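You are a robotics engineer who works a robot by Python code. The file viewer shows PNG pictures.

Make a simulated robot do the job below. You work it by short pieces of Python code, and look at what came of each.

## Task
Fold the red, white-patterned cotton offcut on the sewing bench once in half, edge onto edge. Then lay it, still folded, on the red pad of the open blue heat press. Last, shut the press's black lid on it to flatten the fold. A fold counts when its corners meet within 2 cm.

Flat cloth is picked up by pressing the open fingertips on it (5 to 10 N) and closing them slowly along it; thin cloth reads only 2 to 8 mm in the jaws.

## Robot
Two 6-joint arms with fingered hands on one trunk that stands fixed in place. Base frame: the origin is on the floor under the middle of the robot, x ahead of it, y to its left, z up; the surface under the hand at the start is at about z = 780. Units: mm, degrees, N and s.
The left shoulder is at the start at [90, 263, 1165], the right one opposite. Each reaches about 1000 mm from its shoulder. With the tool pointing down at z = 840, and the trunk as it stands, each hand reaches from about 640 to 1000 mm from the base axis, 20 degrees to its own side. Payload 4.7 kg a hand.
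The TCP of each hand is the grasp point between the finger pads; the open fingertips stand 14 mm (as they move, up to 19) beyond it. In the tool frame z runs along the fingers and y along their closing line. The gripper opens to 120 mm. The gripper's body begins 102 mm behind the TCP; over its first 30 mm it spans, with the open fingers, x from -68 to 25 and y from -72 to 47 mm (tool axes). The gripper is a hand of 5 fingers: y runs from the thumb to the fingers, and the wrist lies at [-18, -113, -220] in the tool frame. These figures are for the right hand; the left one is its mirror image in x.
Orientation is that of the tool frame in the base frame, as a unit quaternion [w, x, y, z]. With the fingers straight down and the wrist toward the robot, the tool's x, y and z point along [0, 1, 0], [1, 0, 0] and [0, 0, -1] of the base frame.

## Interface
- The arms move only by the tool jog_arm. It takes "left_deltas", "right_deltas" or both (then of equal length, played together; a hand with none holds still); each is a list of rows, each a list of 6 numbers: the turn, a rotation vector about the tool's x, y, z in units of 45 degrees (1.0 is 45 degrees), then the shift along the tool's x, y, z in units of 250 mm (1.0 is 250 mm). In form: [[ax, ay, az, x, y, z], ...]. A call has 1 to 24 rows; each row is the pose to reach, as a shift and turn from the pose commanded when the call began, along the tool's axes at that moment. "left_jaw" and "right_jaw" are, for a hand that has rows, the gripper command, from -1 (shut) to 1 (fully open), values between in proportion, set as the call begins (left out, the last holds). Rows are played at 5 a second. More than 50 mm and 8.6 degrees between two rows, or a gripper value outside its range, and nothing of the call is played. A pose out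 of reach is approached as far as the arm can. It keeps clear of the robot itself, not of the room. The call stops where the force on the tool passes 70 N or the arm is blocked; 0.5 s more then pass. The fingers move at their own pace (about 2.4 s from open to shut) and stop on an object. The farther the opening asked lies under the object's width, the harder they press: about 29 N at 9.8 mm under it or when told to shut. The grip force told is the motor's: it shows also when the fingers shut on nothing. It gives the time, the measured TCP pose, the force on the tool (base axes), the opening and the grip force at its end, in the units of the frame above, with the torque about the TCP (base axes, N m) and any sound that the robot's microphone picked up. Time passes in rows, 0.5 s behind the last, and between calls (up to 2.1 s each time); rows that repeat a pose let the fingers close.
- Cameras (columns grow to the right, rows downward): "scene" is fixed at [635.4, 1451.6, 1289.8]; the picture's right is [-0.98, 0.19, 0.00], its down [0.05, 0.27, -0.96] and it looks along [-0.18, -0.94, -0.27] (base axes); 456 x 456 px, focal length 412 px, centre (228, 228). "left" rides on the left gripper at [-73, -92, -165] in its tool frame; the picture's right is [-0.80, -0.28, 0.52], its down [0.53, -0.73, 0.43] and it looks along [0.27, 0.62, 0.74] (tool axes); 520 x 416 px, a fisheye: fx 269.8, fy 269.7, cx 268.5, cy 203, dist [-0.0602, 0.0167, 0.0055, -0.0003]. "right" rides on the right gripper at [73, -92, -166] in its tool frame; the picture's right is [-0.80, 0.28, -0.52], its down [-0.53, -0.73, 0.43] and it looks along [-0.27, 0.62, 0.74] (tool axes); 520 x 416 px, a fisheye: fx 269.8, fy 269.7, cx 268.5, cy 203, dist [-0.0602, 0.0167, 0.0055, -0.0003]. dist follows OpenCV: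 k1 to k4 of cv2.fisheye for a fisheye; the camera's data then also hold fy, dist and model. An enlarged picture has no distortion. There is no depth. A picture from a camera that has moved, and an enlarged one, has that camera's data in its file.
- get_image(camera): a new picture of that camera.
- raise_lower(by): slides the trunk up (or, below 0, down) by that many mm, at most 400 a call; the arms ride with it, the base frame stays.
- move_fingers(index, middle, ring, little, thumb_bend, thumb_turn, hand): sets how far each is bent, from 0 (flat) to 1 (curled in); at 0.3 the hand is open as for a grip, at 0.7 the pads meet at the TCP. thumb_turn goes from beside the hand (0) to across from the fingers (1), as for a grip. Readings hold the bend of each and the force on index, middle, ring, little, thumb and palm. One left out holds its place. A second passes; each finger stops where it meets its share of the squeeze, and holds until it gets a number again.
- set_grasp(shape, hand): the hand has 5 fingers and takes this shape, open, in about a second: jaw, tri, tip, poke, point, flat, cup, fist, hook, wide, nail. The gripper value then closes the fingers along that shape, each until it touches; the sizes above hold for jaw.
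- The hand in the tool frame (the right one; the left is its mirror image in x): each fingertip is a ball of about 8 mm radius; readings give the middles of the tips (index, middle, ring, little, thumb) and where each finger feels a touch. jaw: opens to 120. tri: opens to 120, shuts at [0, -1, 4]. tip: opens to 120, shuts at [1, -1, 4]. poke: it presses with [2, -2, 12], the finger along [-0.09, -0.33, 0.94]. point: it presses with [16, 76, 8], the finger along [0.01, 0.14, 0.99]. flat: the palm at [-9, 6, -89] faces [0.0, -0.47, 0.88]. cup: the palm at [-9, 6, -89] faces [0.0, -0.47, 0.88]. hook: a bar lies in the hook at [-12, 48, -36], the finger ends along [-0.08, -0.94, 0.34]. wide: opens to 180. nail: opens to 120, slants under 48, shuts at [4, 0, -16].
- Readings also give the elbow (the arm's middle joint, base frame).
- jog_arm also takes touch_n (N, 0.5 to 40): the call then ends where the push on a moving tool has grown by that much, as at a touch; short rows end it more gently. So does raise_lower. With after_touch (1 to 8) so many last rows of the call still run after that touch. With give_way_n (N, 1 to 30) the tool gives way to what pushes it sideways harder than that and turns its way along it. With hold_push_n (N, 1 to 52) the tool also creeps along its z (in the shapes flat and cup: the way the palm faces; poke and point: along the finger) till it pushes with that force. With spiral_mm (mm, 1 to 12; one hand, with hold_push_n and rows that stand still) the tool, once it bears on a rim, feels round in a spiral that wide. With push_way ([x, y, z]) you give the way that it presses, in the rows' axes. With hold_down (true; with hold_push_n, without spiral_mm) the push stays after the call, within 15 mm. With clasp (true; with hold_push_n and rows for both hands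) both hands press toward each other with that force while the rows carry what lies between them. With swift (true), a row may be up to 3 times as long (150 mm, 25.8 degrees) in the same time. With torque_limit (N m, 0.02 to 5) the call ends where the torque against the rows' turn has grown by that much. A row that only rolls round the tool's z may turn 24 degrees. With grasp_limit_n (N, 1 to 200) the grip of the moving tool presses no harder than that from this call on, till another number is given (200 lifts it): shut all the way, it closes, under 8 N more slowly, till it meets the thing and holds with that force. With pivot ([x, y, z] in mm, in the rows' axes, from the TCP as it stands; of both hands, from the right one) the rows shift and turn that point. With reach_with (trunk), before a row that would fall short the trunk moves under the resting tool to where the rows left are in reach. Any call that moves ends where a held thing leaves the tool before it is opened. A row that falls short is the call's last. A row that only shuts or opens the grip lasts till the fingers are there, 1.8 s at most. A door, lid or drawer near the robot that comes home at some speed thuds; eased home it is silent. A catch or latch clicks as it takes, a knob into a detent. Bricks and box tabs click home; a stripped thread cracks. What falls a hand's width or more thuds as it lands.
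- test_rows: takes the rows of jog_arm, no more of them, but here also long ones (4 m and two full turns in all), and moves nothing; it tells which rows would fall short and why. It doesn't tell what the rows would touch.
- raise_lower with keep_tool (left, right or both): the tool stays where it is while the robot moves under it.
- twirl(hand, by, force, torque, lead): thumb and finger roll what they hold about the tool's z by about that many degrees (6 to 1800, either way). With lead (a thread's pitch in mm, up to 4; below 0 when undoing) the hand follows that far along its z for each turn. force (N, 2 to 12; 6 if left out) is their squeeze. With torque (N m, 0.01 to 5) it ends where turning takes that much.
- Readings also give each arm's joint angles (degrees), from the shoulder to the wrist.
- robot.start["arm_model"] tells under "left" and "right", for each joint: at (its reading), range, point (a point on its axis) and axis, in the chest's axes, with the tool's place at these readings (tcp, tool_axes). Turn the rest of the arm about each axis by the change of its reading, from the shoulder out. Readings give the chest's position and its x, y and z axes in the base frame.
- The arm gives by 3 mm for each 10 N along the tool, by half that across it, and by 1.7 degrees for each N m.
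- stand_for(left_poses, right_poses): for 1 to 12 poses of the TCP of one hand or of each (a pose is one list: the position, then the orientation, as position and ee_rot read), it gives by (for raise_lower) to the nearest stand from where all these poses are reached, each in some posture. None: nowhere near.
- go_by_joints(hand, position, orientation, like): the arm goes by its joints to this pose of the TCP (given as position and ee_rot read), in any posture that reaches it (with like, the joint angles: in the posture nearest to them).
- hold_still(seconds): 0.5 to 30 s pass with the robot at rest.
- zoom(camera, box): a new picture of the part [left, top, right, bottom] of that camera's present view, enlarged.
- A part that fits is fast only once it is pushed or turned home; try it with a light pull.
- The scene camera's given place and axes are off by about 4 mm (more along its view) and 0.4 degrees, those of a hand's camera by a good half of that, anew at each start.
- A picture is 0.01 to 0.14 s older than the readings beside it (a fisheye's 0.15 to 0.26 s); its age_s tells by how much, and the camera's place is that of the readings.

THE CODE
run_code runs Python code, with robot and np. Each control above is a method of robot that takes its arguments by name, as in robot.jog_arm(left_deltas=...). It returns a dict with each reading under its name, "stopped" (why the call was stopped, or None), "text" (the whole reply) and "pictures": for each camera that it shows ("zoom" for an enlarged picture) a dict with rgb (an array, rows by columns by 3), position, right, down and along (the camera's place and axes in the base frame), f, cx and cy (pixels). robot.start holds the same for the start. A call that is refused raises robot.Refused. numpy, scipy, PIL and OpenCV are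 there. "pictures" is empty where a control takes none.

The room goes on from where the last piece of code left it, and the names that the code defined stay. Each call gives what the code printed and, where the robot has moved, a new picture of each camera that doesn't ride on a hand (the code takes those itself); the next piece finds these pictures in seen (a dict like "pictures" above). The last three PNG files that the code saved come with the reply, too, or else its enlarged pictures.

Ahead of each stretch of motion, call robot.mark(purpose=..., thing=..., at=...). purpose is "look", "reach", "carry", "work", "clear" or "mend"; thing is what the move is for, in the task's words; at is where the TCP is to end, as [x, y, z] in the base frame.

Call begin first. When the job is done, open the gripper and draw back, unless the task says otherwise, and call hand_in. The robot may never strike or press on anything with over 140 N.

Request:
begin()

```text
The code runs in /workdir/runs/start0.
time: 0.0
left_position: [338.9, 486.0, 1356.3]
left_ee_rot: [-0.001, 0.707, 0.707, 0.0]
left_wrist_force: [0.0, -0.1, -0.1]
left_moment: [0.02, -0.01, -0.01]
left_gripper_width: 119.6
left_finger_force: 0.0
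left_shape: jaw
left_bend: [0.3, 0.3, 0.3, 0.3, 0.3, 0.97]
left_finger forces: [0.1, 0.0, 0.0, 0.1, 0.0, 0.0]
left_fingertips: [[-6.7, 67.8, 4.0], [13.2, 68.0, 5.1], [33.1, 68.6, 0.1], [50.6, 66.4, -21.9], [0.1, -69.8, 3.4]]
left_joint angles: [63.4, 112.0, 0.0, 109.6, 116.4, -106.6, 35.9]
left_elbow: [71.7, 654.3, 1334.5]
right_position: [703.7, 89.0, 1389.1]
right_ee_rot: [0.0, 0.707, 0.707, -0.001]
right_wrist_force: [-0.1, -0.4, 0.0]
right_moment: [-0.02, 0.0, -0.01]
right_gripper_width: 119.5
right_finger_force: 0.0
right_shape: jaw
right_bend: [0.3, 0.3, 0.3, 0.3, 0.3, 0.97]
right_finger forces: [0.1, 0.1, 0.0, 0.0, 0.1, 0.1]
right_fingertips: [[7.3, 68.1, 3.6], [-13.4, 67.7, 4.7], [-33.3, 68.5, 0.1], [-50.7, 67.0, -22.6], [-0.1, -69.6, 2.9]]
right_joint angles: [117.8, 2.0, 0.0, 39.7, 11.6, -115.4, 30.9]
right_elbow: [437.5, -84.3, 1363.4]
trunk travel left (down, up): [-630.0, 310.0]
chest position: [4.9, 2.8, 1152.6]
chest axes: [[1.0, 0.0004, -0.0034], [-0.0004, 1.0, -0.0028], [0.0034, 0.0028, 1.0]]
at 0 s; pictures: scene
```

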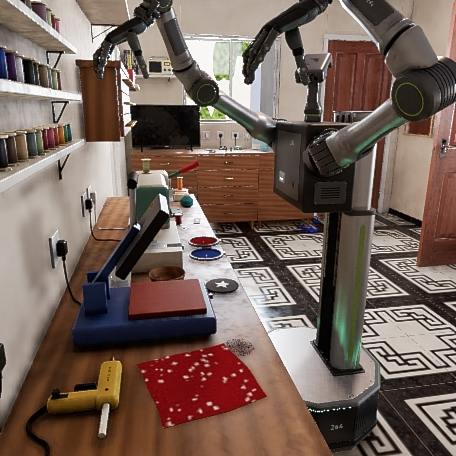

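```python
import numpy as np, cv2, json
from PIL import Image
print(robot.start.keys())
for k,v in robot.start.items():
    if k not in ('pictures','text'): print(k, v)
def save(p,name,scale=1):
    im=Image.fromarray(np.asarray(p['rgb']).astype(np.uint8))
    if scale!=1: im=im.resize((int(im.width*scale),int(im.height*scale)),Image.LANCZOS)
    im.save(name)
def info(p): return {k:(np.round(v,4).tolist() if not isinstance(v,str) else v) for k,v in p.items() if k!='rgb'}
S0=robot.start['pictures']['scene']; print(info(S0))
L0=robot.get_image(camera='left')['pictures']['left']; R0=robot.get_image(camera='right')['pictures']['right']
print(info(L0)); print(info(R0))
save(L0,'l.png',2); save(R0,'r.png',2)
Z0=robot.zoom(camera='scene',box=[50,180,290,440])['pictures']['zoom']; print(info(Z0), Z0['rgb'].shape); save(Z0,'z.png')
```

```text
dict_keys(['stopped', 'text', 'time', 'left_position', 'left_ee_rot', 'left_wrist_force', 'left_moment', 'left_gripper_width', 'left_finger_force', 'left_shape', 'left_bend', 'left_finger forces', 'left_fingertips', 'left_joint angles', 'left_elbow', 'right_position', 'right_ee_rot', 'right_wrist_force', 'right_moment', 'right_gripper_width', 'right_finger_force', 'right_shape', 'right_bend', 'right_finger forces', 'right_fingertips', 'right_joint angles', 'right_elbow', 'trunk travel left (down, up)', 'chest position', 'chest axes', 'pictures', 'arm_model'])
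stopped None
time 0.0
left_position [338.9, 486.0, 1356.3]
left_ee_rot [-0.001, 0.707, 0.707, 0.0]
left_wrist_force [0.0, -0.1, -0.1]
left_moment [0.02, -0.01, -0.01]
left_gripper_width 119.6
left_finger_force 0.0
left_shape jaw
left_bend [0.3, 0.3, 0.3, 0.3, 0.3, 0.97]
left_finger forces [0.1, 0.0, 0.0, 0.1, 0.0, 0.0]
left_fingertips [[-6.7, 67.8, 4.0], [13.2, 68.0, 5.1], [33.1, 68.6, 0.1], [50.6, 66.4, -21.9], [0.1, -69.8, 3.4]]
left_joint angles [63.4, 112.0, 0.0, 109.6, 116.4, -106.6, 35.9]
left_elbow [71.7, 654.3, 1334.5]
right_position [703.7, 89.0, 1389.1]
right_ee_rot [0.0, 0.707, 0.707, -0.001]
right_wrist_force [-0.1, -0.4, 0.0]
right_moment [-0.02, 0.0, -0.01]
right_gripper_width 119.5
right_finger_force 0.0
right_shape jaw
right_bend [0.3, 0.3, 0.3, 0.3, 0.3, 0.97]
right_finger forces [0.1, 0.1, 0.0, 0.0, 0.1, 0.1]
right_fingertips [[7.3, 68.1, 3.6], [-13.4, 67.7, 4.7], [-33.3, 68.5, 0.1], [-50.7, 67.0, -22.6], [-0.1, -69.6, 2.9]]
right_joint angles [117.8, 2.0, 0.0, 39.7, 11.6, -115.4, 30.9]
right_elbow [437.5, -84.3, 1363.4]
trunk travel left (down, up) [-630.0, 310.0]
chest position [4.9, 2.8, 1152.6]
chest axes [[1.0, 0.0004, -0.0034], [-0.0004, 1.0, -0.0028], [0.0034, 0.0028, 1.0]]
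arm_model {'left': {'at': [63.42, 112.0, 0.0, 109.55, 116.37, -106.6, 35.86], 'range': [[-66.0, 170.0], [-23.0, 147.0], [0.0, 0.0], [2.0, 144.0], [-164.0, 164.0], [-115.0, 115.0], [-172.0, 172.0]], 'point': [[66.1, 188.0, 1.1], [86.0, 259.9, 13.1], [76.3, 380.3, 55.8], [67.9, 652.6, 182.9], [116.8, 619.3, 274.8], [215.3, 493.9, 428.7], [248.7, 494.2, 385.0]], 'axis': [[0.001, -0.9545, -0.2982], [0.4446, -0.2667, 0.8551], [0.0, 0.0, 0.0], [0.8925, 0.213, -0.3976], [-0.4444, 0.5659, -0.6944], [-0.4655, -0.8082, -0.3607], [-0.6064, -0.0055, 0.7951]], 'slides': [False, False, False, False, False, False, False], 'tcp': [330.1, 477.5, 209.0], 'tool_axes': [[-0.0004, 1.0, 0.0067], [1.0, 0.0003, 0.0058], [0.0058, 0.0067, -1.0]]}, 'right': {'at': [117.77, 1.97, 0.0, 39.7, 11.6, -115.4, 30.87], 'range': [[-66.0, 170.0], [-23.0, 147.0], [0.0, 0.0], [2.0, 144.0], [-164.0, 164.0], [-115.0, 115.0], [-172.0, 172.0]], 'point': [[66.1, -194.5, 0.0], [85.8, -260.5, 31.2], [195.0, -211.5, 76.8], [434.6, -88.7, 210.5], [501.1, -39.3, 281.6], [580.2, 62.7, 461.9], [613.5, 62.9, 418.2]], 'axis': [[-0.001, -0.9562, 0.2928], [0.4688, -0.2591, -0.8445], [0.0, 0.0, 0.0], [0.231, -0.8868, 0.4003], [0.3566, 0.46, 0.8132], [0.4083, -0.8596, 0.3072], [0.6062, 0.0037, -0.7953]], 'slides': [False, False, False, False, False, False, False], 'tcp': [694.8, 81.6, 242.3], 'tool_axes': [[-0.0002, 1.0, 0.0045], [1.0, 0.0002, 0.0055], [0.0055, 0.0045, -1.0]]}}
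{'position': [635.4, 1451.6, 1289.8], 'right': [-0.9818, 0.1898, 0.0], 'down': [0.0521, 0.2696, -0.9616], 'along': [-0.1825, -0.9441, -0.2746], 'f': 412.3, 'cx': 228.0, 'cy': 228.0, 'age_s': 0.103}
{'position': [247.7, 411.5, 1521.9], 'right': [-0.2786, -0.8034, -0.526], 'down': [-0.7332, 0.5317, -0.4238], 'along': [0.6203, 0.2677, -0.7373], 'f': 269.8, 'cx': 268.5, 'cy': 203.0, 'fy': 269.7, 'dist': [-0.0602, 0.0167, 0.0055, -0.0003], 'model': 'fisheye', 'age_s': 0.235}
{'position': [613.0, 163.4, 1555.7], 'right': [0.2799, -0.8025, 0.5268], 'down': [-0.7327, -0.5332, -0.4228], 'along': [0.6202, -0.2677, -0.7373], 'f': 269.8, 'cx': 268.5, 'cy': 203.0, 'fy': 269.7, 'dist': [-0.0602, 0.0167, 0.0055, -0.0003], 'model': 'fisheye', 'age_s': 0.236}
{'position': [635.4, 1451.6, 1289.8], 'right': [-0.9818, 0.1898, 0.0], 'down': [0.0521, 0.2696, -0.9616], 'along': [-0.1825, -0.9441, -0.2746], 'f': 723.2, 'cx': 329.7, 'cy': 84.2, 'age_s': 0.103} (456, 456, 3)
at 0 s; pictures: l.png, r.png, z.png
```

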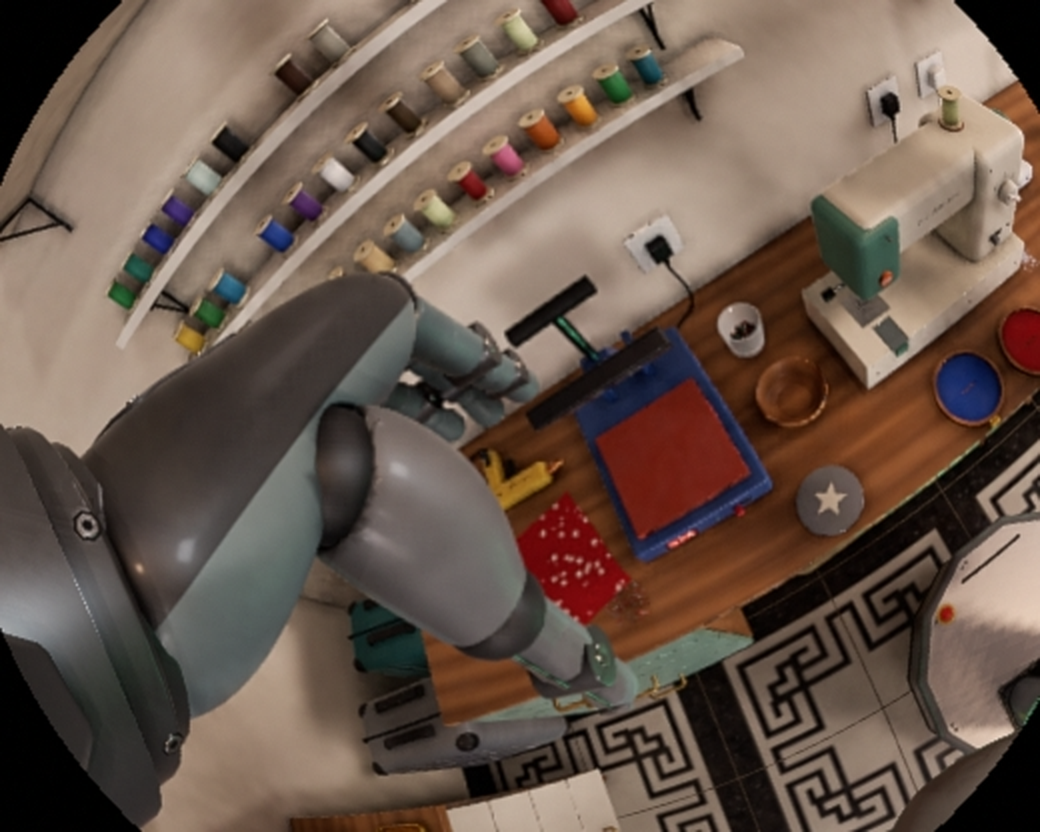

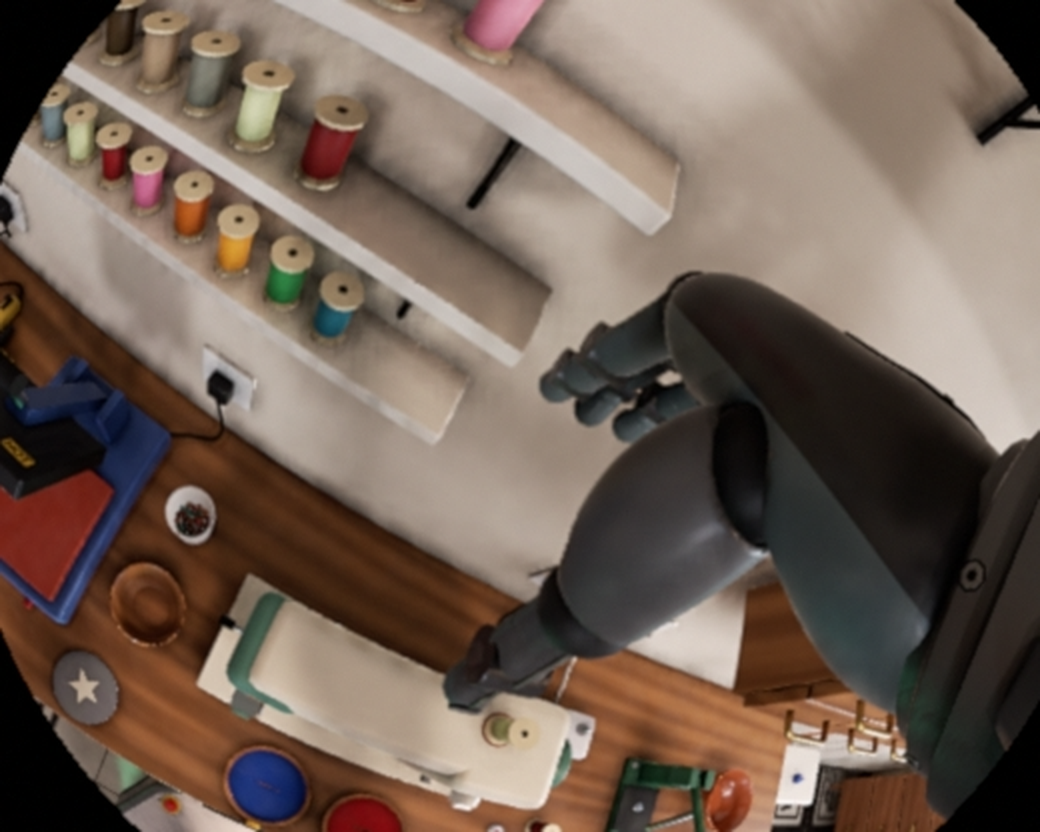

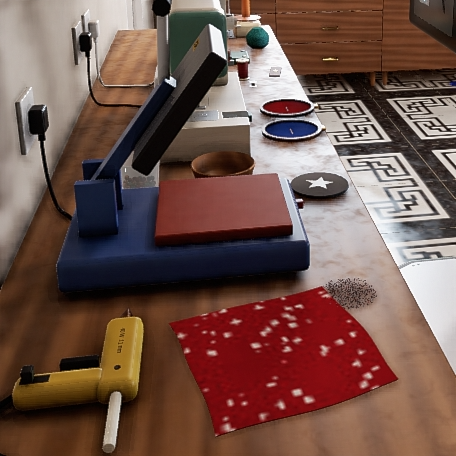

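```python
Zc=robot.zoom(camera='scene',box=[125,310,275,460-4])['pictures']['zoom']; print(info(Zc), Zc['rgb'].shape); save(Zc,'zc.png',2)
Zp=robot.zoom(camera='scene',box=[60,160,250,350])['pictures']['zoom']; print(info(Zp), Zp['rgb'].shape); save(Zp,'zp.png',2)
Zl=robot.zoom(camera='left',box=[230,120,420,320])['pictures']['zoom']; print(info(Zl), Zl['rgb'].shape); save(Zl,'zl.png',2)
```

```text
{'position': [635.4, 1451.6, 1289.8], 'right': [-0.9818, 0.1898, 0.0], 'down': [0.0521, 0.2696, -0.9616], 'along': [-0.1825, -0.9441, -0.2746], 'f': 1253.5, 'cx': 313.1, 'cy': -237.1, 'age_s': 0.103} (456, 456, 3)
{'position': [635.4, 1451.6, 1289.8], 'right': [-0.9818, 0.1898, 0.0], 'down': [0.0521, 0.2696, -0.9616], 'along': [-0.1825, -0.9441, -0.2746], 'f': 989.6, 'cx': 403.2, 'cy': 163.2, 'age_s': 0.103} (456, 456, 3)
{'position': [247.7, 411.5, 1521.9], 'right': [-0.2786, -0.8034, -0.526], 'down': [-0.7332, 0.5317, -0.4238], 'along': [0.6203, 0.2677, -0.7373], 'f': 568.1, 'cx': 103.4, 'cy': 209.6, 'age_s': 0.235} (520, 520, 3)
at 0 s; pictures: zc.png, zp.png, zl.png
```

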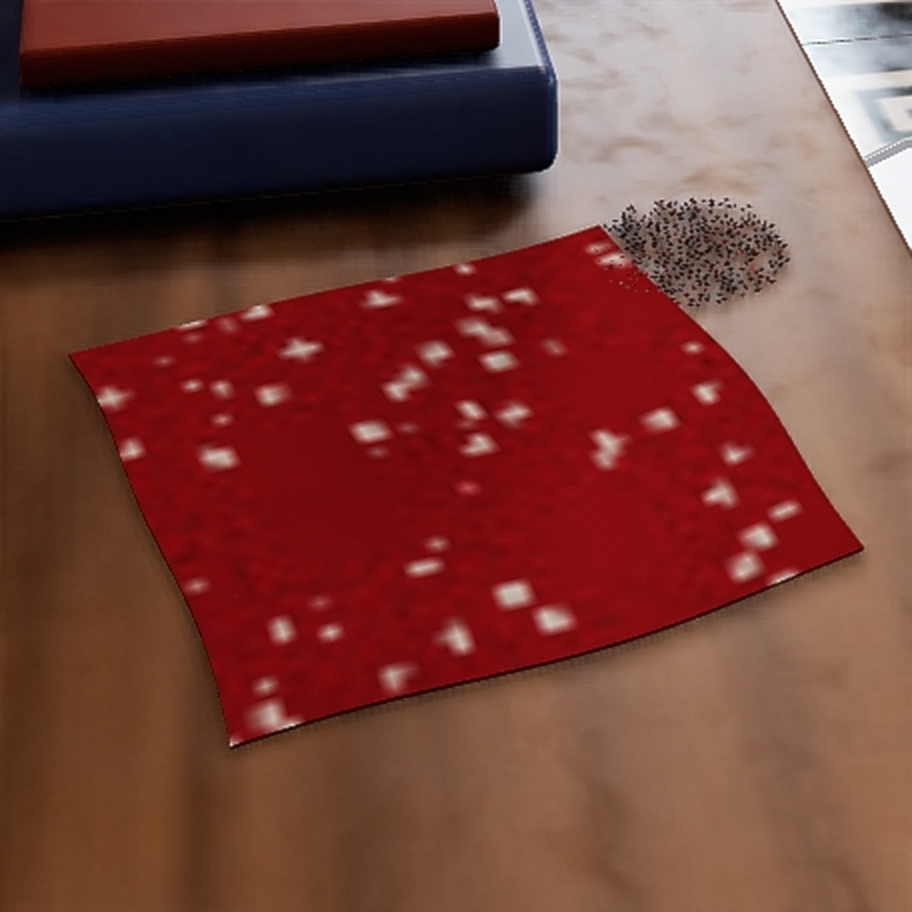

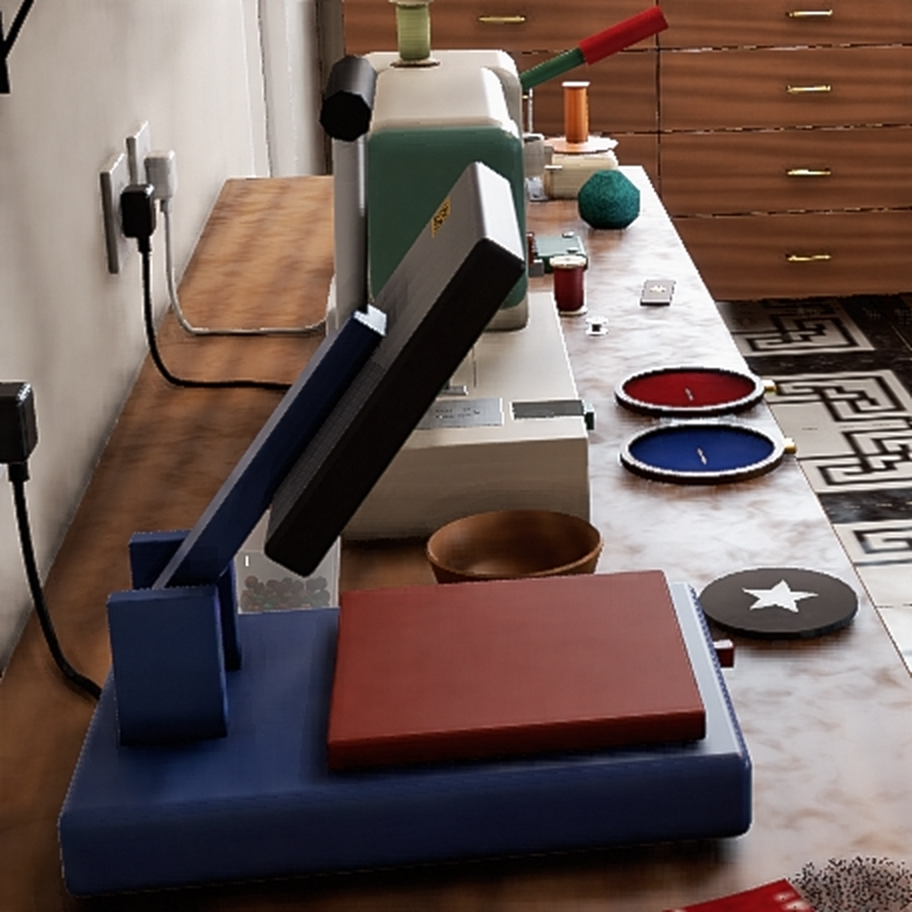

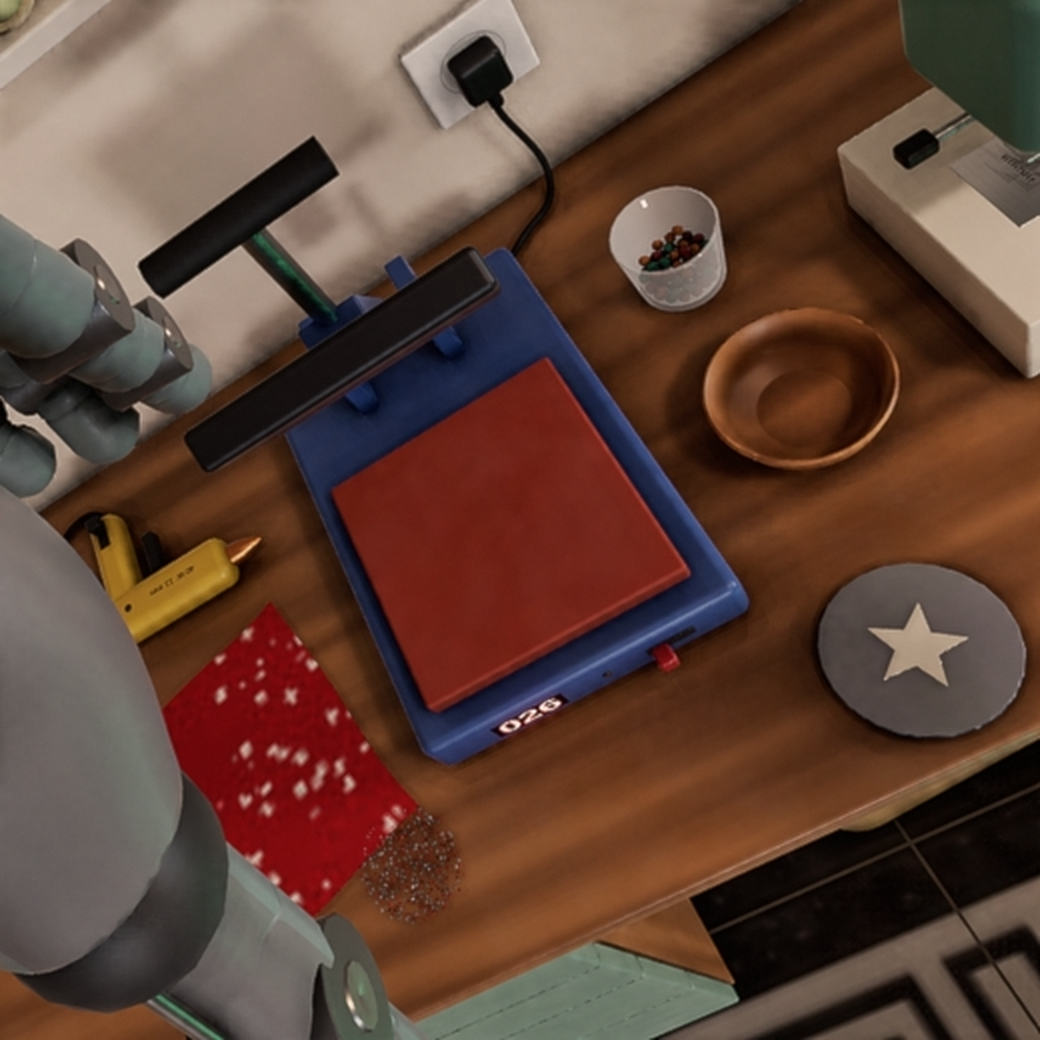

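```python
def ray(p,u,v,s=1):
    u=u/s; v=v/s
    x=(u-p['cx'])/p['f']; y=(v-p['cy'])/p.get('fy',p['f'])
    if p.get('model')=='fisheye':
        pt=cv2.fisheye.undistortPoints(np.array([[[x,y]]],float),np.eye(3),np.array(p['dist'],float))[0,0]; x,y=pt
    d=np.array(p['along'])+x*np.array(p['right'])+y*np.array(p['down'])
    return np.array(p['position'],float), d/np.linalg.norm(d)
def onz(p,u,v,z,s=1):
    o,d=ray(p,u,v,s); return o+d*(z-o[2])/d[2]
def tri(*rs):
    A=np.zeros((3,3));b=np.zeros(3)
    for o,d in rs:
        M=np.eye(3)-np.outer(d,d);A+=M;b+=M@o
    X=np.linalg.solve(A,b)
    return np.round(X,1),[round(float(np.linalg.norm(np.cross(X-o,d))),1) for o,d in rs]
def proj(p,X,s=1):
    d=np.array(X,float)-np.array(p['position'])
    x,y,z=d@np.array(p['right']),d@np.array(p['down']),d@np.array(p['along'])
    if p.get('model')=='fisheye':
        r=np.hypot(x,y);th=np.arctan2(r,z);k=p['dist']
        td=th*(1+k[0]*th**2+k[1]*th**4+k[2]*th**6+k[3]*th**8)
        a,b=td*x/r,td*y/r
    else: a,b=x/z,y/z
    return np.array([p['cx']+p['f']*a,p['cy']+p.get('fy',p['f'])*b])*s
print('cloth far-right',tri(ray(Zc,69,354,2),ray(Zl,270,602,2)))
print('cloth near-right',tri(ray(Zc,602,226,2),ray(Zl,419,806,2)))
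for n,(u,v) in dict(FR=(69,354),NR=(602,226),NL=(864,547),FL=(231,745)).items():
    print(n,onz(Zc,u,v,780,2).round(1),onz(Zc,u,v,783,2).round(1))
print('pad FL',tri(ray(Zp,329,741,2),ray(Zl,332,490,2)))
print('pad FR',tri(ray(Zp,341,592,2),ray(Zl,548,358,2)))
print('pad NR',tri(ray(Zp,664,571,2),ray(Zl,690,572,2)))
print('pad NL',tri(ray(Zp,704,711,2),ray(Zl,429,706,2)))
print('handle L end',tri(ray(Zp,346,114,2),ray(Zl,152,279,2)))
print('handle R end',tri(ray(Zp,355,76,2),ray(Zl,326,156,2)))
print('lid top L',tri(ray(Zp,484,238,2),ray(Zl,185,437,2)))
print('lid bot L',tri(ray(Zp,526,264,2),ray(Zl,207,473,2)))
print('lid top R',tri(ray(Zp,476,161,2),ray(Zl,472,246,2)))
print('star',tri(ray(Zp,780,595,2),ray(Zl,918,645,2)))
print('base NL bottom',tri(ray(Zp,749,833,2),ray(Zl,449,765,2)))
print('glue tip',tri(ray(Z0,129,309),ray(Zl,261,538,2)))
```

```text
cloth far-right (array([679.8, 684.6, 782.9]), [1.0, 1.0])
cloth near-right (array([487.8, 637.2, 781.9]), [0.6, 0.6])
FR [681.  679.3 780. ] [680.7 683.9 783. ]
NR [486.7 634.5 780. ] [487.5 639.3 783. ]
NL [440.7 827.  780. ] [441.9 830.7 783. ]
FL [633.8 872.7 780. ] [633.8 876.1 783. ]
pad FL (array([695.1, 585.7, 847.6]), [0.9, 0.9])
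pad FR (array([694.8, 409.5, 847.4]), [1.4, 1.4])
pad NR (array([516. , 409.7, 846.1]), [0.6, 0.6])
pad NL (array([518.9, 586. , 846.8]), [0.2, 0.2])
handle L end (array([ 670.6,  551.9, 1137.7]), [0.7, 0.7])
handle R end (array([ 669.2,  444.8, 1138.4]), [0.8, 0.8])
lid top L (array([ 613.1,  584.6, 1086. ]), [0.5, 0.5])
lid bot L (array([ 595.1,  584.9, 1073.3]), [0.5, 0.5])
lid top R (array([ 611.7,  411.1, 1087.5]), [0.2, 0.2])
star (array([436.8, 329.7, 791. ]), [1.6, 1.6])
base NL bottom (array([500.4, 605. , 789.2]), [0.2, 0.2])
glue tip (array([725.7, 667.6, 796.7]), [1.0, 1.0])
at 0 s; pictures: none, as the robot has not moved
```

```python
from scipy.spatial.transform import Rotation as Rot, Slerp
from scipy.interpolate import CubicSpline, PchipInterpolator
def q2R(q): return Rot.from_quat([q[1],q[2],q[3],q[0]])
def R2q(R): x,y,z,w=R.as_quat(); return [float(w),float(x),float(y),float(z)]
DOWN=Rot.from_matrix(np.array([[0,1,0],[1,0,0],[0,0,-1]],float).T)
def ori(yaw=0,tilt=0,roll=0):
    # tilt>0: fingers point forward (along the yawed x)
    return Rot.from_euler('z',yaw,degrees=True)*Rot.from_euler('y',-tilt,degrees=True)*Rot.from_euler('x',roll,degrees=True)*DOWN
last=robot.start
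def cur(): return np.array(last['left_position'],float), q2R(last['left_ee_rot'])
def rows(poses,base=None):
    p0,R0=base if base is not None else cur()
    return [list(map(float,np.r_[(R0.inv()*R).as_rotvec(degrees=True)/45, R0.inv().apply(np.array(p,float)-p0)/250])) for p,R in poses]
def path(keys,n,ease=True,base=None):
    keys=[base if base is not None else cur()]+list(keys)
    P=np.array([k[0] for k in keys],float); Rs=Rot.concatenate([k[1] for k in keys])
    d=[max(np.linalg.norm(P[i+1]-P[i]),np.degrees((Rs[i].inv()*Rs[i+1]).magnitude())*5,1e-3) for i in range(len(P)-1)]
    s=np.r_[0,np.cumsum(d)]; s/=s[-1]
    sp=PchipInterpolator(s,P) if len(P)>2 else (lambda t:P[0]+(P[1]-P[0])*t)
    sl=Slerp(s,Rs)
    w=np.ones(n)
    if ease and n>=5: w[0]=w[-1]=0.4; w[1]=w[-2]=0.8
    t=np.clip(np.cumsum(w)/w.sum(),0,1)
    return [(np.array(sp(x)),sl(x)) for x in t]
def show(r):
    print('t',r['time'],'stopped',r['stopped'])
    for k in ['position','ee_rot','wrist_force','moment','gripper_width','finger_force','finger forces','fingertips','joint angles','elbow']:
        print(' ',k,r.get('left_'+k))
    for k in r:
        if not k.startswith(('left_','right_')) and k not in('time','stopped','text','pictures','chest axes'): print(' ',k,r[k])
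def jog(poses,base=None,**kw):
    global last
    r=robot.jog_arm(left_deltas=rows(poses,base),**kw); last=r; show(r); return r
def jaw(mm): return mm/60-1
for name,p,R in [('far',[638,775,792],ori(13.5)),('mid',[560,757,880],ori(13.5,10)),('near',[480,738,805],ori(13.5,25)),('pad',[630,498,865],ori(0,15)),('padhi',[500,498,960],ori(0,0)),('handle',[670,498,1138],ori(0,0)),('shut',[507,498,948],ori(0,50))]:
    print(name, robot.test_rows(left_deltas=rows([(p,R)]))['text'])
for uv in [(140,325),(137,400),(120,393),(110,452)]: print(onz(Z0,*uv,795).round())
print('shelf',tri(ray(L0,745,55,2),ray(R0,433,438,2)))
```

```text
far left hand would fall short: row 1 (row 1: the arm can't take that pose from this posture; short by 699.0 mm and 14.0 degrees; another posture of the arm reaches the last pose; with reach_with the robot looks for a place from which the rows are in reach)
left fingertips at the last pose, as now bent (base frame): [[706.0, 782.0, 791.0], [701.0, 801.0, 790.0], [697.0, 821.0, 795.0], [691.0, 838.0, 817.0], [571.0, 757.0, 792.0]]
mid left hand would fall short: row 1 (row 1: the arm can't take that pose from this posture; short by 590.0 mm and 16.0 degrees; another posture of the arm reaches the last pose; with reach_with the robot looks for a place from which the rows are in reach)
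left fingertips at the last pose, as now bent (base frame): [[627.0, 764.0, 891.0], [623.0, 783.0, 890.0], [618.0, 803.0, 895.0], [608.0, 819.0, 916.0], [494.0, 739.0, 868.0]]
near left hand would fall short: row 1 (row 1: the arm can't take that pose from this posture; short by 621.0 mm and 28.0 degrees; another posture of the arm reaches the last pose; with reach_with the robot looks for a place from which the rows are in reach)
left fingertips at the last pose, as now bent (base frame): [[543.0, 744.0, 833.0], [539.0, 763.0, 832.0], [533.0, 782.0, 837.0], [518.0, 797.0, 856.0], [420.0, 721.0, 776.0]]
pad left hand would fall short: row 1 (row 1: the arm can't take that pose from this posture; short by 568.0 mm and 15.0 degrees; another posture of the arm reaches the last pose; with reach_with the robot looks for a place from which the rows are in reach)
left fingertips at the last pose, as now bent (base frame): [[697.0, 489.0, 881.0], [697.0, 509.0, 880.0], [696.0, 529.0, 886.0], [689.0, 547.0, 906.0], [564.0, 496.0, 847.0]]
padhi left hand would fall short: row 1 (row 1: the arm can't take that pose from this posture; short by 425.0 mm and 0.0 degrees; another posture of the arm reaches the last pose; with reach_with the robot looks for a place from which the rows are in reach)
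left fingertips at the last pose, as now bent (base frame): [[568.0, 489.0, 958.0], [568.0, 509.0, 957.0], [569.0, 529.0, 962.0], [567.0, 547.0, 985.0], [431.0, 496.0, 959.0]]
handle every row is in reach
left fingertips at the last pose, as now bent (base frame): [[737.0, 489.0, 1137.0], [737.0, 509.0, 1136.0], [738.0, 529.0, 1141.0], [736.0, 547.0, 1163.0], [600.0, 496.0, 1138.0]]
shut left hand would fall short: row 1 (row 1: the arm can't take that pose from this posture; short by 441.0 mm and 51.0 degrees; another posture of the arm reaches the last pose; with reach_with the robot looks for a place from which the rows are in reach)
left fingertips at the last pose, as now bent (base frame): [[553.0, 489.0, 1000.0], [554.0, 509.0, 999.0], [551.0, 529.0, 1003.0], [533.0, 547.0, 1016.0], [465.0, 496.0, 896.0]]
[712. 699. 795.]
[708. 827. 795.]
[725. 813. 795.]
[728. 891. 795.]
shelf (array([ 837.6,   99.6, 1179.8]), [2.5, 2.5])
at 0 s; pictures: scene
```

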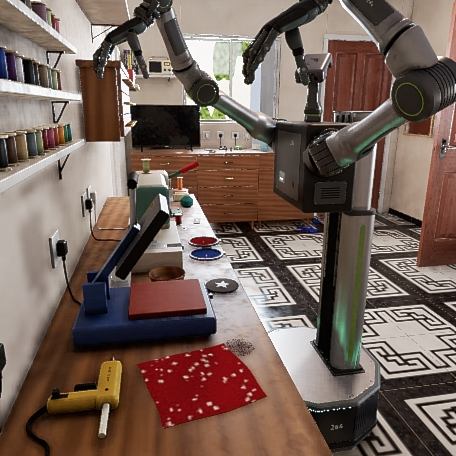

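```python
from scipy.optimize import least_squares
AM=robot.start['arm_model']['left']
CH=np.array(robot.start['chest position']); CA=np.array(robot.start['chest axes']).T
def fk(q,dz=0,full=False,AM=AM):
    T=np.eye(4); pts=[]
    for i in range(7):
        pts.append((T@np.r_[AM['point'][i],1])[:3])
        a=np.array(AM['axis'][i]); 
        if np.linalg.norm(a)<.5: continue
        R=Rot.from_rotvec(a/np.linalg.norm(a)*np.radians(q[i]-AM['at'][i])).as_matrix()
        M=np.eye(4);M[:3,:3]=R;M[:3,3]=np.array(AM['point'][i])-R@np.array(AM['point'][i]); T=T@M
    p=CH+[0,0,dz]+CA@(T@np.r_[AM['tcp'],1])[:3]
    R=Rot.from_matrix(CA@T[:3,:3]@np.array(AM['tool_axes']).T)
    if full: return p,R,[CH+[0,0,dz]+CA@x for x in pts]
    return p,R
print(fk(AM['at'])[0],R2q(fk(AM['at'])[1]))
idx=[0,1,3,4,5,6]; RG=np.array(AM['range'])
def ik(p,R,q0,dz=0):
    def f(x):
        q=np.zeros(7);q[idx]=x; pp,RR=fk(q,dz)
        return np.r_[pp-p,(RR*R.inv()).as_rotvec()*300]
    x0=np.clip(np.array(q0,float)[idx],RG[idx,0]+.01,RG[idx,1]-.01)
    s=least_squares(f,x0,bounds=(RG[idx,0],RG[idx,1]),max_nfev=60)
    q=np.zeros(7);q[idx]=s.x; return q,np.linalg.norm(s.fun)
rng=np.random.default_rng(0)
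def allik(p,R,dz=0,n=25):
    out=[]
    for _ in range(n):
        q,e=ik(np.array(p,float),R,rng.uniform(RG[:,0],RG[:,1]+1e-9),dz)
        if e<1 and not any(np.abs(q-o).max()<2 for o in out): out.append(q)
    return out
KP=[('start',[338.9,486,1356.3],ori()),('far',[638,775,792],ori(13.5)),('near',[480,738,805],ori(13.5,20)),('pad',[630,498,865],ori(0,15)),('padhi',[500,498,960],ori(0,0)),('handle',[670,498,1138],ori(0,0)),('shut',[507,498,948],ori(0,50))]
for name,p,R in KP:
    print(name)
    for q in allik(p,R): print('   ',q.round(),'elbow',fk(q,0,True)[2][3].round())
```

```text
[ 335.5196   481.01724 1359.14066] [-0.0005315757926169977, 0.7068408753727989, 0.7073688805471285, 0.002227366807266142]
start
far
    [ 23.  62.   0.  61.  61. -60.  -6.] elbow [224. 634. 991.]
near
    [-29.  85.   0. 100.  20. -14.  70.] elbow [  10.  690. 1126.]
    [ -29.   85.    0.  100. -160.   14. -110.] elbow [  10.  690. 1126.]
pad
    [  12.   57.    0.  114. -138.   66. -155.] elbow [175. 620. 933.]
    [ 12.  57.   0. 114.  42. -66.  25.] elbow [175. 620. 933.]
padhi
    [  3.  92.   0. 127.  69. -63.  44.] elbow [ 111.  692. 1172.]
    [-25. 128.   0. 126.  58. -23.  72.] elbow [ 153.  612. 1389.]
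    [ -25.  128.    0.  126. -122.   23. -108.] elbow [ 153.  612. 1389.]
handle
    [  55.   60.    0.   94. -122.  108. -162.] elbow [ 363.  587. 1104.]
    [  55.   60.    0.   94.   58. -108.   18.] elbow [ 363.  587. 1104.]
shut
    [-28.  80.   0. 135. 144.  39. -72.] elbow [  -2.  684. 1091.]
    [-28.  80.   0. 135. -37. -39. 108.] elbow [  -2.  684. 1091.]
at 0 s; pictures: none, as the robot has not moved
```

```python
def smin(q,dz=0):
    p,R=fk(q,dz); J=[]
    for i in idx:
        qq=np.array(q,float);qq[i]+=.1; pp,RR=fk(qq,dz); J.append(np.r_[pp-p,(RR*R.inv()).as_rotvec()*300]/np.radians(.1))
    return np.linalg.svd(np.array(J))[1][-1]
def follow(keys,q,dz,n=8,verbose=True):
    p0,R0=fk(q,dz)
    for name,p,R in keys:
        p=np.array(p,float); sl=Slerp([0,1],Rot.concatenate([R0,R])); me=0;ms=1e9
        for t in np.linspace(0,1,n+1)[1:]:
            q,e=ik(p0+(p-p0)*t,sl(t),q,dz); me=max(me,e); ms=min(ms,smin(q,dz))
        if verbose: print('  %-7s'%name,q.round(),'err %.1f smin %.0f'%(me,ms),'elbow',fk(q,dz,True)[2][3].round())
        p0,R0=p,R
    return q
job=[('hover',[638,775,890],ori(13.5)),('far',[638,775,792],ori(13.5)),('mid',[560,757,880],ori(13.5,5)),('near',[470,738,805],ori(13.5,15)),('fold',[550,755,792],ori(13.5)),('up',[520,700,980],ori(7)),('padhi',[500,498,960],ori(0,0)),('pad',[630,498,865],ori(0,10)),('out',[520,498,950],ori(0,10)),('out2',[500,498,1150],ori(0,10)),('handle',[670,498,1138],ori(0,10)),('half',[565,498,1062],ori(0,25)),('shut',[507,498,948],ori(0,40))]
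for dz in [60,0,-80,-160]:
    print('dz',dz)
    q,e=ik(np.array(job[0][1],float),job[0][2],[23,62,0,61,61,-60,-6],dz); print(e)
    follow(job,q,dz,5)
```

```text
dz 60
3.9691399660634466e-12
  hover   [ 23.  65.   0.  63.  62. -63.  -4.] err 0.0 smin 92 elbow [ 223.  643. 1070.]
  far     [ 22.  58.   0.  55.  60. -55. -11.] err 0.0 smin 81 elbow [ 232.  617. 1023.]
  mid     [  1.  75.   0.  84.  68. -48.  10.] err 0.0 smin 85 elbow [ 106.  679. 1103.]
  near    [-23.  75.   0.  96.  46. -20.  34.] err 0.0 smin 40 elbow [   3.  677. 1112.]
  fold    [  4.  65.   0.  77.  64. -51.   3.] err 0.0 smin 51 elbow [ 122.  654. 1038.]
  up      [-11.  97.   0.  97.  87. -42.  15.] err 0.0 smin 43 elbow [  84.  691. 1262.]
  padhi   [  2.  81.   0. 127.  60. -68.  41.] err 0.0 smin 38 elbow [ 110.  687. 1144.]
  pad     [ 12.  50.   0. 109.  40. -68.  19.] err 0.0 smin 83 elbow [180. 591. 955.]
  out     [ -3.  79.   0. 129.  48. -58.  45.] err 0.0 smin 71 elbow [  90.  685. 1127.]
  out2    [ 10. 110.   0. 127.  78. -54.  50.] err 31.4 smin 0 elbow [ 103.  666. 1365.]
  handle  [ 40.  65.   0. 105.  58. -90.  24.] err 7.0 smin 0 elbow [ 297.  624. 1120.]
  half    [ -4.  95.   0. 130.  37. -43.  66.] err 0.0 smin 32 elbow [  95.  692. 1247.]
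  shut    [-24.  72.   0. 133. -13. -34.  82.] err 0.0 smin 29 elbow [  -6.  671. 1093.]
dz 0
4.877389742161709e-13
  hover   [ 26.  69.   0.  66.  64. -68.  -2.] err 0.0 smin 93 elbow [ 224.  653. 1041.]
  far     [ 23.  62.   0.  61.  61. -60.  -6.] err 0.0 smin 89 elbow [224. 634. 991.]
  mid     [  0.  82.   0.  86.  74. -48.  13.] err 0.0 smin 84 elbow [ 104.  689. 1095.]
  near    [-30.  88.   0. 100.  36. -16.  57.] err 0.0 smin 26 elbow [  18.  692. 1146.]
  fold    [  3.  72.   0.  81.  67. -53.   7.] err 0.0 smin 41 elbow [ 116.  672. 1023.]
  up      [-17. 110.   0.  95. 104. -36.  10.] err 7.7 smin 0 elbow [ 102.  670. 1291.]
  padhi   [-25. 128.   0. 126.  58. -23.  72.] err 11.4 smin 0 elbow [ 153.  612. 1389.]
  pad     [-52. 147.   0. 116. -35. -31. 172.] err 69.2 smin 25 elbow [ 290.  536. 1393.]
  out     [-30. 127.   0. 128.  16. -24. 110.] err 43.8 smin 22 elbow [ 162.  616. 1380.]
  out2    [ 20. 110.   0. 122.  88. -62.  43.] err 28.7 smin 0 elbow [ 101.  664. 1310.]
  handle  [ 48.  66.   0. 102.  60. -96.  23.] err 5.4 smin 0 elbow [ 320.  618. 1096.]
  half    [ -5. 110.   0. 128.  40. -36.  77.] err 9.1 smin 0 elbow [ 103.  668. 1297.]
  shut    [-30.  94.   0. 137. -24. -41. 110.] err 14.9 smin 0 elbow [  39.  693. 1180.]
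dz -80
4.306862138354972e-13
  hover   [ 31.  73.   0.  66.  66. -75.  -1.] err 0.0 smin 89 elbow [ 233.  660. 1003.]
  far     [ 25.  68.   0.  65.  64. -66.  -3.] err 0.0 smin 90 elbow [223. 650. 952.]
  mid     [  0.  92.   0.  87.  83. -49.  14.] err 0.0 smin 61 elbow [ 103.  693. 1087.]
  near    [-45. 110.   0.  99. -29. -10. 143.] err 27.4 smin 0 elbow [  94.  674. 1198.]
  fold    [-55. 133.   0.  92. -36.  -2. 172.] err 40.5 smin 0 elbow [ 221.  610. 1270.]
  up      [-18. 119.   0.  85. -52.  41. 172.] err 27.9 smin 18 elbow [ 123.  642. 1270.]
  padhi   [-25. 138.   0. 108. -36.  21. 172.] err 69.9 smin 29 elbow [ 183.  563. 1358.]
  pad     [-44. 147.   0. 114. -32. -20. 172.] err 54.1 smin 5 elbow [ 268.  526. 1343.]
  out     [ -2. 110.   0. 128.  66. -43.  57.] err 10.7 smin 0 elbow [ 103.  668. 1218.]
  out2    [ 32. 110.   0. 116.  97. -71.  36.] err 23.2 smin 0 elbow [  98.  662. 1236.]
  handle  [  60.   65.    0.   96.   61. -104.   20.] err 0.0 smin 35 elbow [ 355.  599. 1065.]
  half    [ 10. 110.   0. 125.  63. -43.  59.] err 19.0 smin 0 elbow [ 103.  666. 1225.]
  shut    [-29. 110.   0. 141. -22. -53. 122.] err 44.1 smin 0 elbow [  98.  672. 1204.]
dz -160
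6.572913841230035e-13
  hover   [ 40.  76.   0.  64.  65. -83.  -2.] err 0.0 smin 81 elbow [252. 658. 962.]
  far     [ 30.  73.   0.  67.  66. -73.  -1.] err 0.0 smin 83 elbow [230. 659. 913.]
  mid     [  2. 100.   0.  85.  92. -51.  12.] err 0.0 smin 33 elbow [ 105.  686. 1070.]
  near    [-31. 110.   0.  93.  93. -12.  22.] err 74.7 smin 0 elbow [  98.  672. 1124.]
  fold    [-47. 130.   0.  83. 164. -15. -31.] err 54.6 smin 0 elbow [ 196.  616. 1200.]
  up      [  8. 110.   0.  86. 107. -64.   6.] err 13.9 smin 0 elbow [ 103.  666. 1145.]
  padhi   [ 16. 110.   0. 120.  94. -63.  37.] err 21.0 smin 0 elbow [ 102.  665. 1148.]
  pad     [ 29.  69.   0. 113.  59. -82.  30.] err 0.0 smin 33 elbow [236. 651. 891.]
  out     [ 12. 110.   0. 123.  82. -54.  46.] err 17.4 smin 0 elbow [ 103.  665. 1146.]
  out2    [ 24. 128.   0. 106. 116. -58.  24.] err 17.8 smin 0 elbow [  48.  604. 1256.]
  handle  [-11. 147.   0.  89. 159. -29. -12.] err 44.6 smin 56 elbow [ 152.  502. 1340.]
  half    [ 23. 110.   0. 119.  79. -51.  46.] err 19.0 smin 0 elbow [ 101.  664. 1152.]
  shut    [ -8. 110.   0. 144.   6. -56. 105.] err 68.5 smin 0 elbow [ 103.  669. 1135.]
at 0 s; pictures: none, as the robot has not moved
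```

```python
job=[('hover',[638,775,890],ori(13.5)),('far',[638,775,790],ori(13.5)),('mid',[560,757,880],ori(13.5,5)),('near',[470,738,805],ori(13.5,20)),('near2',[440,730,805],ori(13.5,10)),('fold',[550,755,792],ori(13.5)),('up',[520,700,980],ori(7)),('padhi',[500,498,960],ori(0,0)),('pad',[630,498,865],ori(0,10)),('out',[540,498,930],ori(0,0)),('out2',[500,498,1100],ori(0,-10)),('out3',[600,498,1200],ori(0,0)),('handle',[670,498,1138],ori(0,0)),('half',[565,498,1062],ori(0,20)),('shut',[507,498,948],ori(0,40))]
for dz in [120,170,220]:
    print('dz',dz)
    q,e=ik(np.array(job[0][1],float),job[0][2],[23,62,0,61,61,-60,-6],dz); print(e)
    follow(job,q,dz,5)
print(robot.stand_for(left_poses=[list(map(float,p))+R2q(R) for n,p,R in job[:12]])['text'])
```

```text
dz 120
8.220384140457238e-13
  hover   [ 22.  61.   0.  59.  60. -58.  -8.] err 0.0 smin 87 elbow [ 226.  628. 1100.]
  far     [ 24.  53.   0.  46.  60. -49. -18.] err 0.0 smin 66 elbow [ 248.  596. 1060.]
  mid     [  2.  68.   0.  80.  64. -46.   6.] err 0.0 smin 76 elbow [ 111.  662. 1115.]
  near    [-20.  64.   0.  90.  42. -15.  26.] err 0.0 smin 31 elbow [  -8.  648. 1095.]
  near2   [-22.  69.   0.  93.  52. -24.  22.] err 0.0 smin 35 elbow [  -9.  661. 1126.]
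  fold    [  5.  59.   0.  70.  61. -48.  -3.] err 0.0 smin 57 elbow [ 132.  633. 1059.]
  up      [ -7.  86.   0.  96.  77. -47.  15.] err 0.0 smin 78 elbow [  80.  693. 1240.]
  padhi   [ -0.  70.   0. 125.  53. -70.  35.] err 0.0 smin 77 elbow [ 101.  668. 1127.]
  pad     [  9.  45.   0. 104.  37. -63.  14.] err 0.0 smin 100 elbow [167. 564. 980.]
  out     [  5.  59.   0. 118.  48. -75.  27.] err 0.0 smin 109 elbow [ 134.  633. 1060.]
  out2    [ 18.  82.   0. 121.  77. -87.  36.] err 0.0 smin 63 elbow [ 165.  683. 1232.]
  out3    [ 39.  71.   0. 109.  69. -98.  29.] err 0.0 smin 68 elbow [ 269.  646. 1213.]
  handle  [ 41.  58.   0. 100.  55. -98.  19.] err 0.0 smin 99 elbow [ 320.  598. 1146.]
  half    [  1.  80.   0. 127.  43. -53.  49.] err 0.0 smin 70 elbow [ 105.  686. 1197.]
  shut    [-22.  59.   0. 127.  -8. -28.  65.] err 0.0 smin 66 elbow [ -28.  629. 1066.]
dz 170
2.2203115765267938e-13
  hover   [ 22.  57.   0.  54.  60. -54. -12.] err 0.0 smin 78 elbow [ 234.  614. 1128.]
  far     [ 27.  50.   0.  35.  63. -44. -28.] err 0.0 smin 47 elbow [ 272.  576. 1101.]
  mid     [  3.  63.   0.  75.  62. -44.   2.] err 0.0 smin 64 elbow [ 117.  646. 1129.]
  near    [-17.  58.   0.  83.  53. -13.   8.] err 0.0 smin 27 elbow [  -0.  625. 1099.]
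  near2   [-19.  61.   0.  87.  54. -24.  11.] err 0.0 smin 31 elbow [  -5.  638. 1124.]
  fold    [  7.  55.   0.  63.  61. -44.  -9.] err 0.0 smin 55 elbow [ 144.  613. 1082.]
  up      [ -6.  78.   0.  94.  71. -49.  12.] err 0.0 smin 83 elbow [  80.  685. 1234.]
  padhi   [ -2.  62.   0. 123.  47. -70.  30.] err 0.0 smin 93 elbow [  91.  644. 1121.]
  pad     [  8.  40.   0.  99.  35. -58.  10.] err 0.0 smin 113 elbow [ 158.  541. 1006.]
  out     [  3.  53.   0. 115.  44. -73.  22.] err 0.0 smin 119 elbow [ 123.  608. 1070.]
  out2    [ 14.  77.   0. 122.  70. -86.  35.] err 0.0 smin 73 elbow [ 159.  678. 1238.]
  out3    [ 33.  70.   0. 112.  66. -94.  29.] err 0.0 smin 76 elbow [ 252.  648. 1234.]
  handle  [ 36.  56.   0. 101.  52. -94.  18.] err 0.0 smin 102 elbow [ 304.  595. 1165.]
  half    [ -1.  71.   0. 126.  38. -54.  43.] err 0.0 smin 90 elbow [  98.  669. 1181.]
  shut    [-22.  50.   0. 121.  -5. -22.  54.] err 0.0 smin 68 elbow [ -40.  591. 1065.]
dz 220
5.813032838631872e-13
  hover   [ 24.  53.   0.  46.  60. -49. -18.] err 0.0 smin 66 elbow [ 248.  596. 1160.]
  far     [ 37.  46.   0.  10.  76. -36. -52.] err 4.0 smin 0 elbow [ 332.  546. 1171.]
  mid     [ 39.  54.   0.   2.  90. -50. -66.] err 82.9 smin 14 elbow [ 324.  581. 1217.]
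  near    [  19.   48.    0.    2.  142.  -54. -108.] err 101.4 smin 15 elbow [ 230.  576. 1120.]
  near2   [ 21.  51.   0.   2. 123. -54. -93.] err 114.5 smin 16 elbow [ 237.  587. 1139.]
  fold    [ 35.  49.   0.   2.  88. -42. -66.] err 103.6 smin 15 elbow [ 319.  560. 1175.]
  up      [ 47.  60.   0.   2.  76. -70. -61.] err 144.9 smin 15 elbow [ 338.  597. 1280.]
  padhi   [ 50.  47.   0.   2.  70. -76. -58.] err 252.5 smin 15 elbow [ 393.  530. 1242.]
  pad     [ 46.  37.   0.   2.  87. -49. -72.] err 236.7 smin 15 elbow [ 399.  480. 1181.]
  out     [ 51.  43.   0.   2.  68. -69. -56.] err 222.2 smin 15 elbow [ 406.  509. 1231.]
  out2    [ 69.  50.   0.   2.  43. -94. -40.] err 256.3 smin 15 elbow [ 439.  512. 1363.]
  out3    [ 83.  50.   0.   2.  40. -91. -36.] err 250.3 smin 15 elbow [ 453.  486. 1447.]
  handle  [ 78.  45.   0.   2.  41. -79. -34.] err 211.3 smin 15 elbow [ 470.  463. 1403.]
  half    [ 53.  53.   0.   2.  93. -78. -73.] err 272.6 smin 15 elbow [ 386.  555. 1280.]
  shut    [  21.   38.    0.    2.  161.  -86. -131.] err 275.1 smin 16 elbow [ 255.  515. 1074.]
by: 100.0
at 0 s; pictures: scene
```

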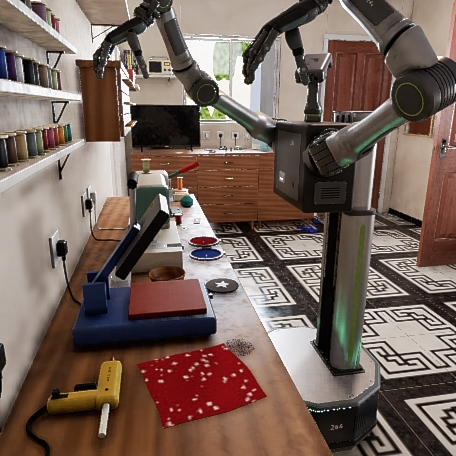

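```python
DZ=120
ph=np.array([625,785,930.]); Rh=ori(13.5)
qh,e=ik(ph,Rh,[22,61,0,59,60,-58,-8],DZ); print(qh.round(),e)
q0=np.array(AM['at'])
for t in np.linspace(0,1,11):
    p,R,pts=fk(q0+(qh-q0)*t,DZ,True); print(round(t,1),p.round(),R.apply([0,0,1]).round(2),'cam',(p+R.apply([-73,-92,-165])).round(),'wrist',pts[5].round(),'elbow',pts[3].round())
```

```text
[ 21.  65.   0.  62.  64. -61.  -6.] 7.414140668213505e-13
0.0 [ 336.  481. 1479.] [ 0.  0. -1.] cam [ 243.  407. 1644.] wrist [ 221.  498. 1699.] elbow [  73.  656. 1453.]
0.1 [ 394.  498. 1473.] [ 0.04 -0.06 -1.  ] cam [ 293.  436. 1637.] wrist [ 272.  531. 1686.] elbow [ 106.  663. 1437.]
0.2 [ 451.  520. 1456.] [ 0.08 -0.11 -0.99] cam [ 343.  468. 1620.] wrist [ 321.  565. 1663.] elbow [ 135.  668. 1414.]
0.3 [ 506.  547. 1429.] [ 0.11 -0.14 -0.98] cam [ 393.  500. 1591.] wrist [ 369.  599. 1630.] elbow [ 162.  672. 1388.]
0.4 [ 556.  578. 1390.] [ 0.14 -0.17 -0.98] cam [ 441.  533. 1551.] wrist [ 414.  632. 1586.] elbow [ 184.  674. 1357.]
0.5 [ 598.  613. 1338.] [ 0.15 -0.17 -0.97] cam [ 484.  566. 1498.] wrist [ 452.  664. 1533.] elbow [ 201.  675. 1322.]
0.6 [ 632.  650. 1275.] [ 0.16 -0.16 -0.97] cam [ 519.  598. 1435.] wrist [ 484.  694. 1470.] elbow [ 214.  673. 1285.]
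0.7 [ 653.  688. 1200.] [ 0.15 -0.14 -0.98] cam [ 546.  627. 1361.] wrist [ 507.  721. 1398.] elbow [ 221.  669. 1246.]
0.8 [ 660.  724. 1116.] [ 0.12 -0.1  -0.99] cam [ 561.  654. 1278.] wrist [ 519.  745. 1320.] elbow [ 223.  664. 1205.]
0.9 [ 651.  757. 1025.] [ 0.07 -0.05 -1.  ] cam [ 564.  676. 1189.] wrist [ 521.  763. 1237.] elbow [ 220.  655. 1165.]
1.0 [625. 785. 930.] [ 0.  0. -1.] cam [ 553.  693. 1095.] wrist [ 510.  776. 1150.] elbow [ 212.  644. 1124.]
at 0 s; pictures: none, as the robot has not moved
```

```python
robot.mark(purpose='reach',thing='red, white-patterned cotton offcut',at=[625,785,930])
r=robot.raise_lower(by=120); last=r; show(r)
r=robot.go_by_joints(hand='left',position=[625,785,930],orientation=R2q(Rh),like=[float(x) for x in qh]); last=r; show(r)
L1=robot.get_image(camera='left')['pictures']['left']; save(L1,'l.png',2)
```

```text
t 2.2 stopped None
  position [339.3, 485.5, 1476.5]
  ee_rot [0.0, 0.707, 0.708, 0.0]
  wrist_force [-0.6, 0.0, 0.3]
  moment [-0.02, -0.02, -0.02]
  gripper_width 119.6
  finger_force 0.1
  finger forces [0.1, 0.0, 0.1, 0.0, 0.1, 0.0]
  fingertips [[-6.7, 67.8, 4.0], [13.2, 68.0, 5.1], [33.1, 68.6, 0.1], [50.6, 66.4, -21.9], [0.1, -69.8, 3.4]]
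  joint angles [63.5, 112.1, 0.0, 109.7, 116.5, -106.6, 36.1]
  elbow [71.6, 654.1, 1453.0]
  trunk travel left (down, up) [-750.0, 190.0]
  chest position [3.7, 3.5, 1273.3]
t 6.5 stopped None
  position [625.2, 785.8, 930.8]
  ee_rot [0.001, 0.62, 0.785, 0.001]
  wrist_force [-0.2, -0.1, 0.5]
  moment [0.0, 0.03, -0.02]
  gripper_width 119.7
  finger_force 0.0
  finger forces [0.1, 0.1, 0.0, 0.0, 0.0, 0.0]
  fingertips [[-6.7, 67.8, 4.0], [13.2, 68.0, 5.1], [33.1, 68.6, 0.1], [50.6, 66.4, -21.9], [0.1, -69.8, 3.4]]
  joint angles [19.7, 66.0, 0.0, 64.7, 64.2, -60.2, -4.5]
  elbow [201.7, 648.3, 1126.9]
  trunk travel left (down, up) [-750.0, 190.0]
  chest position [5.7, 5.0, 1272.3]
at 7 s; pictures: scene, l.png
```

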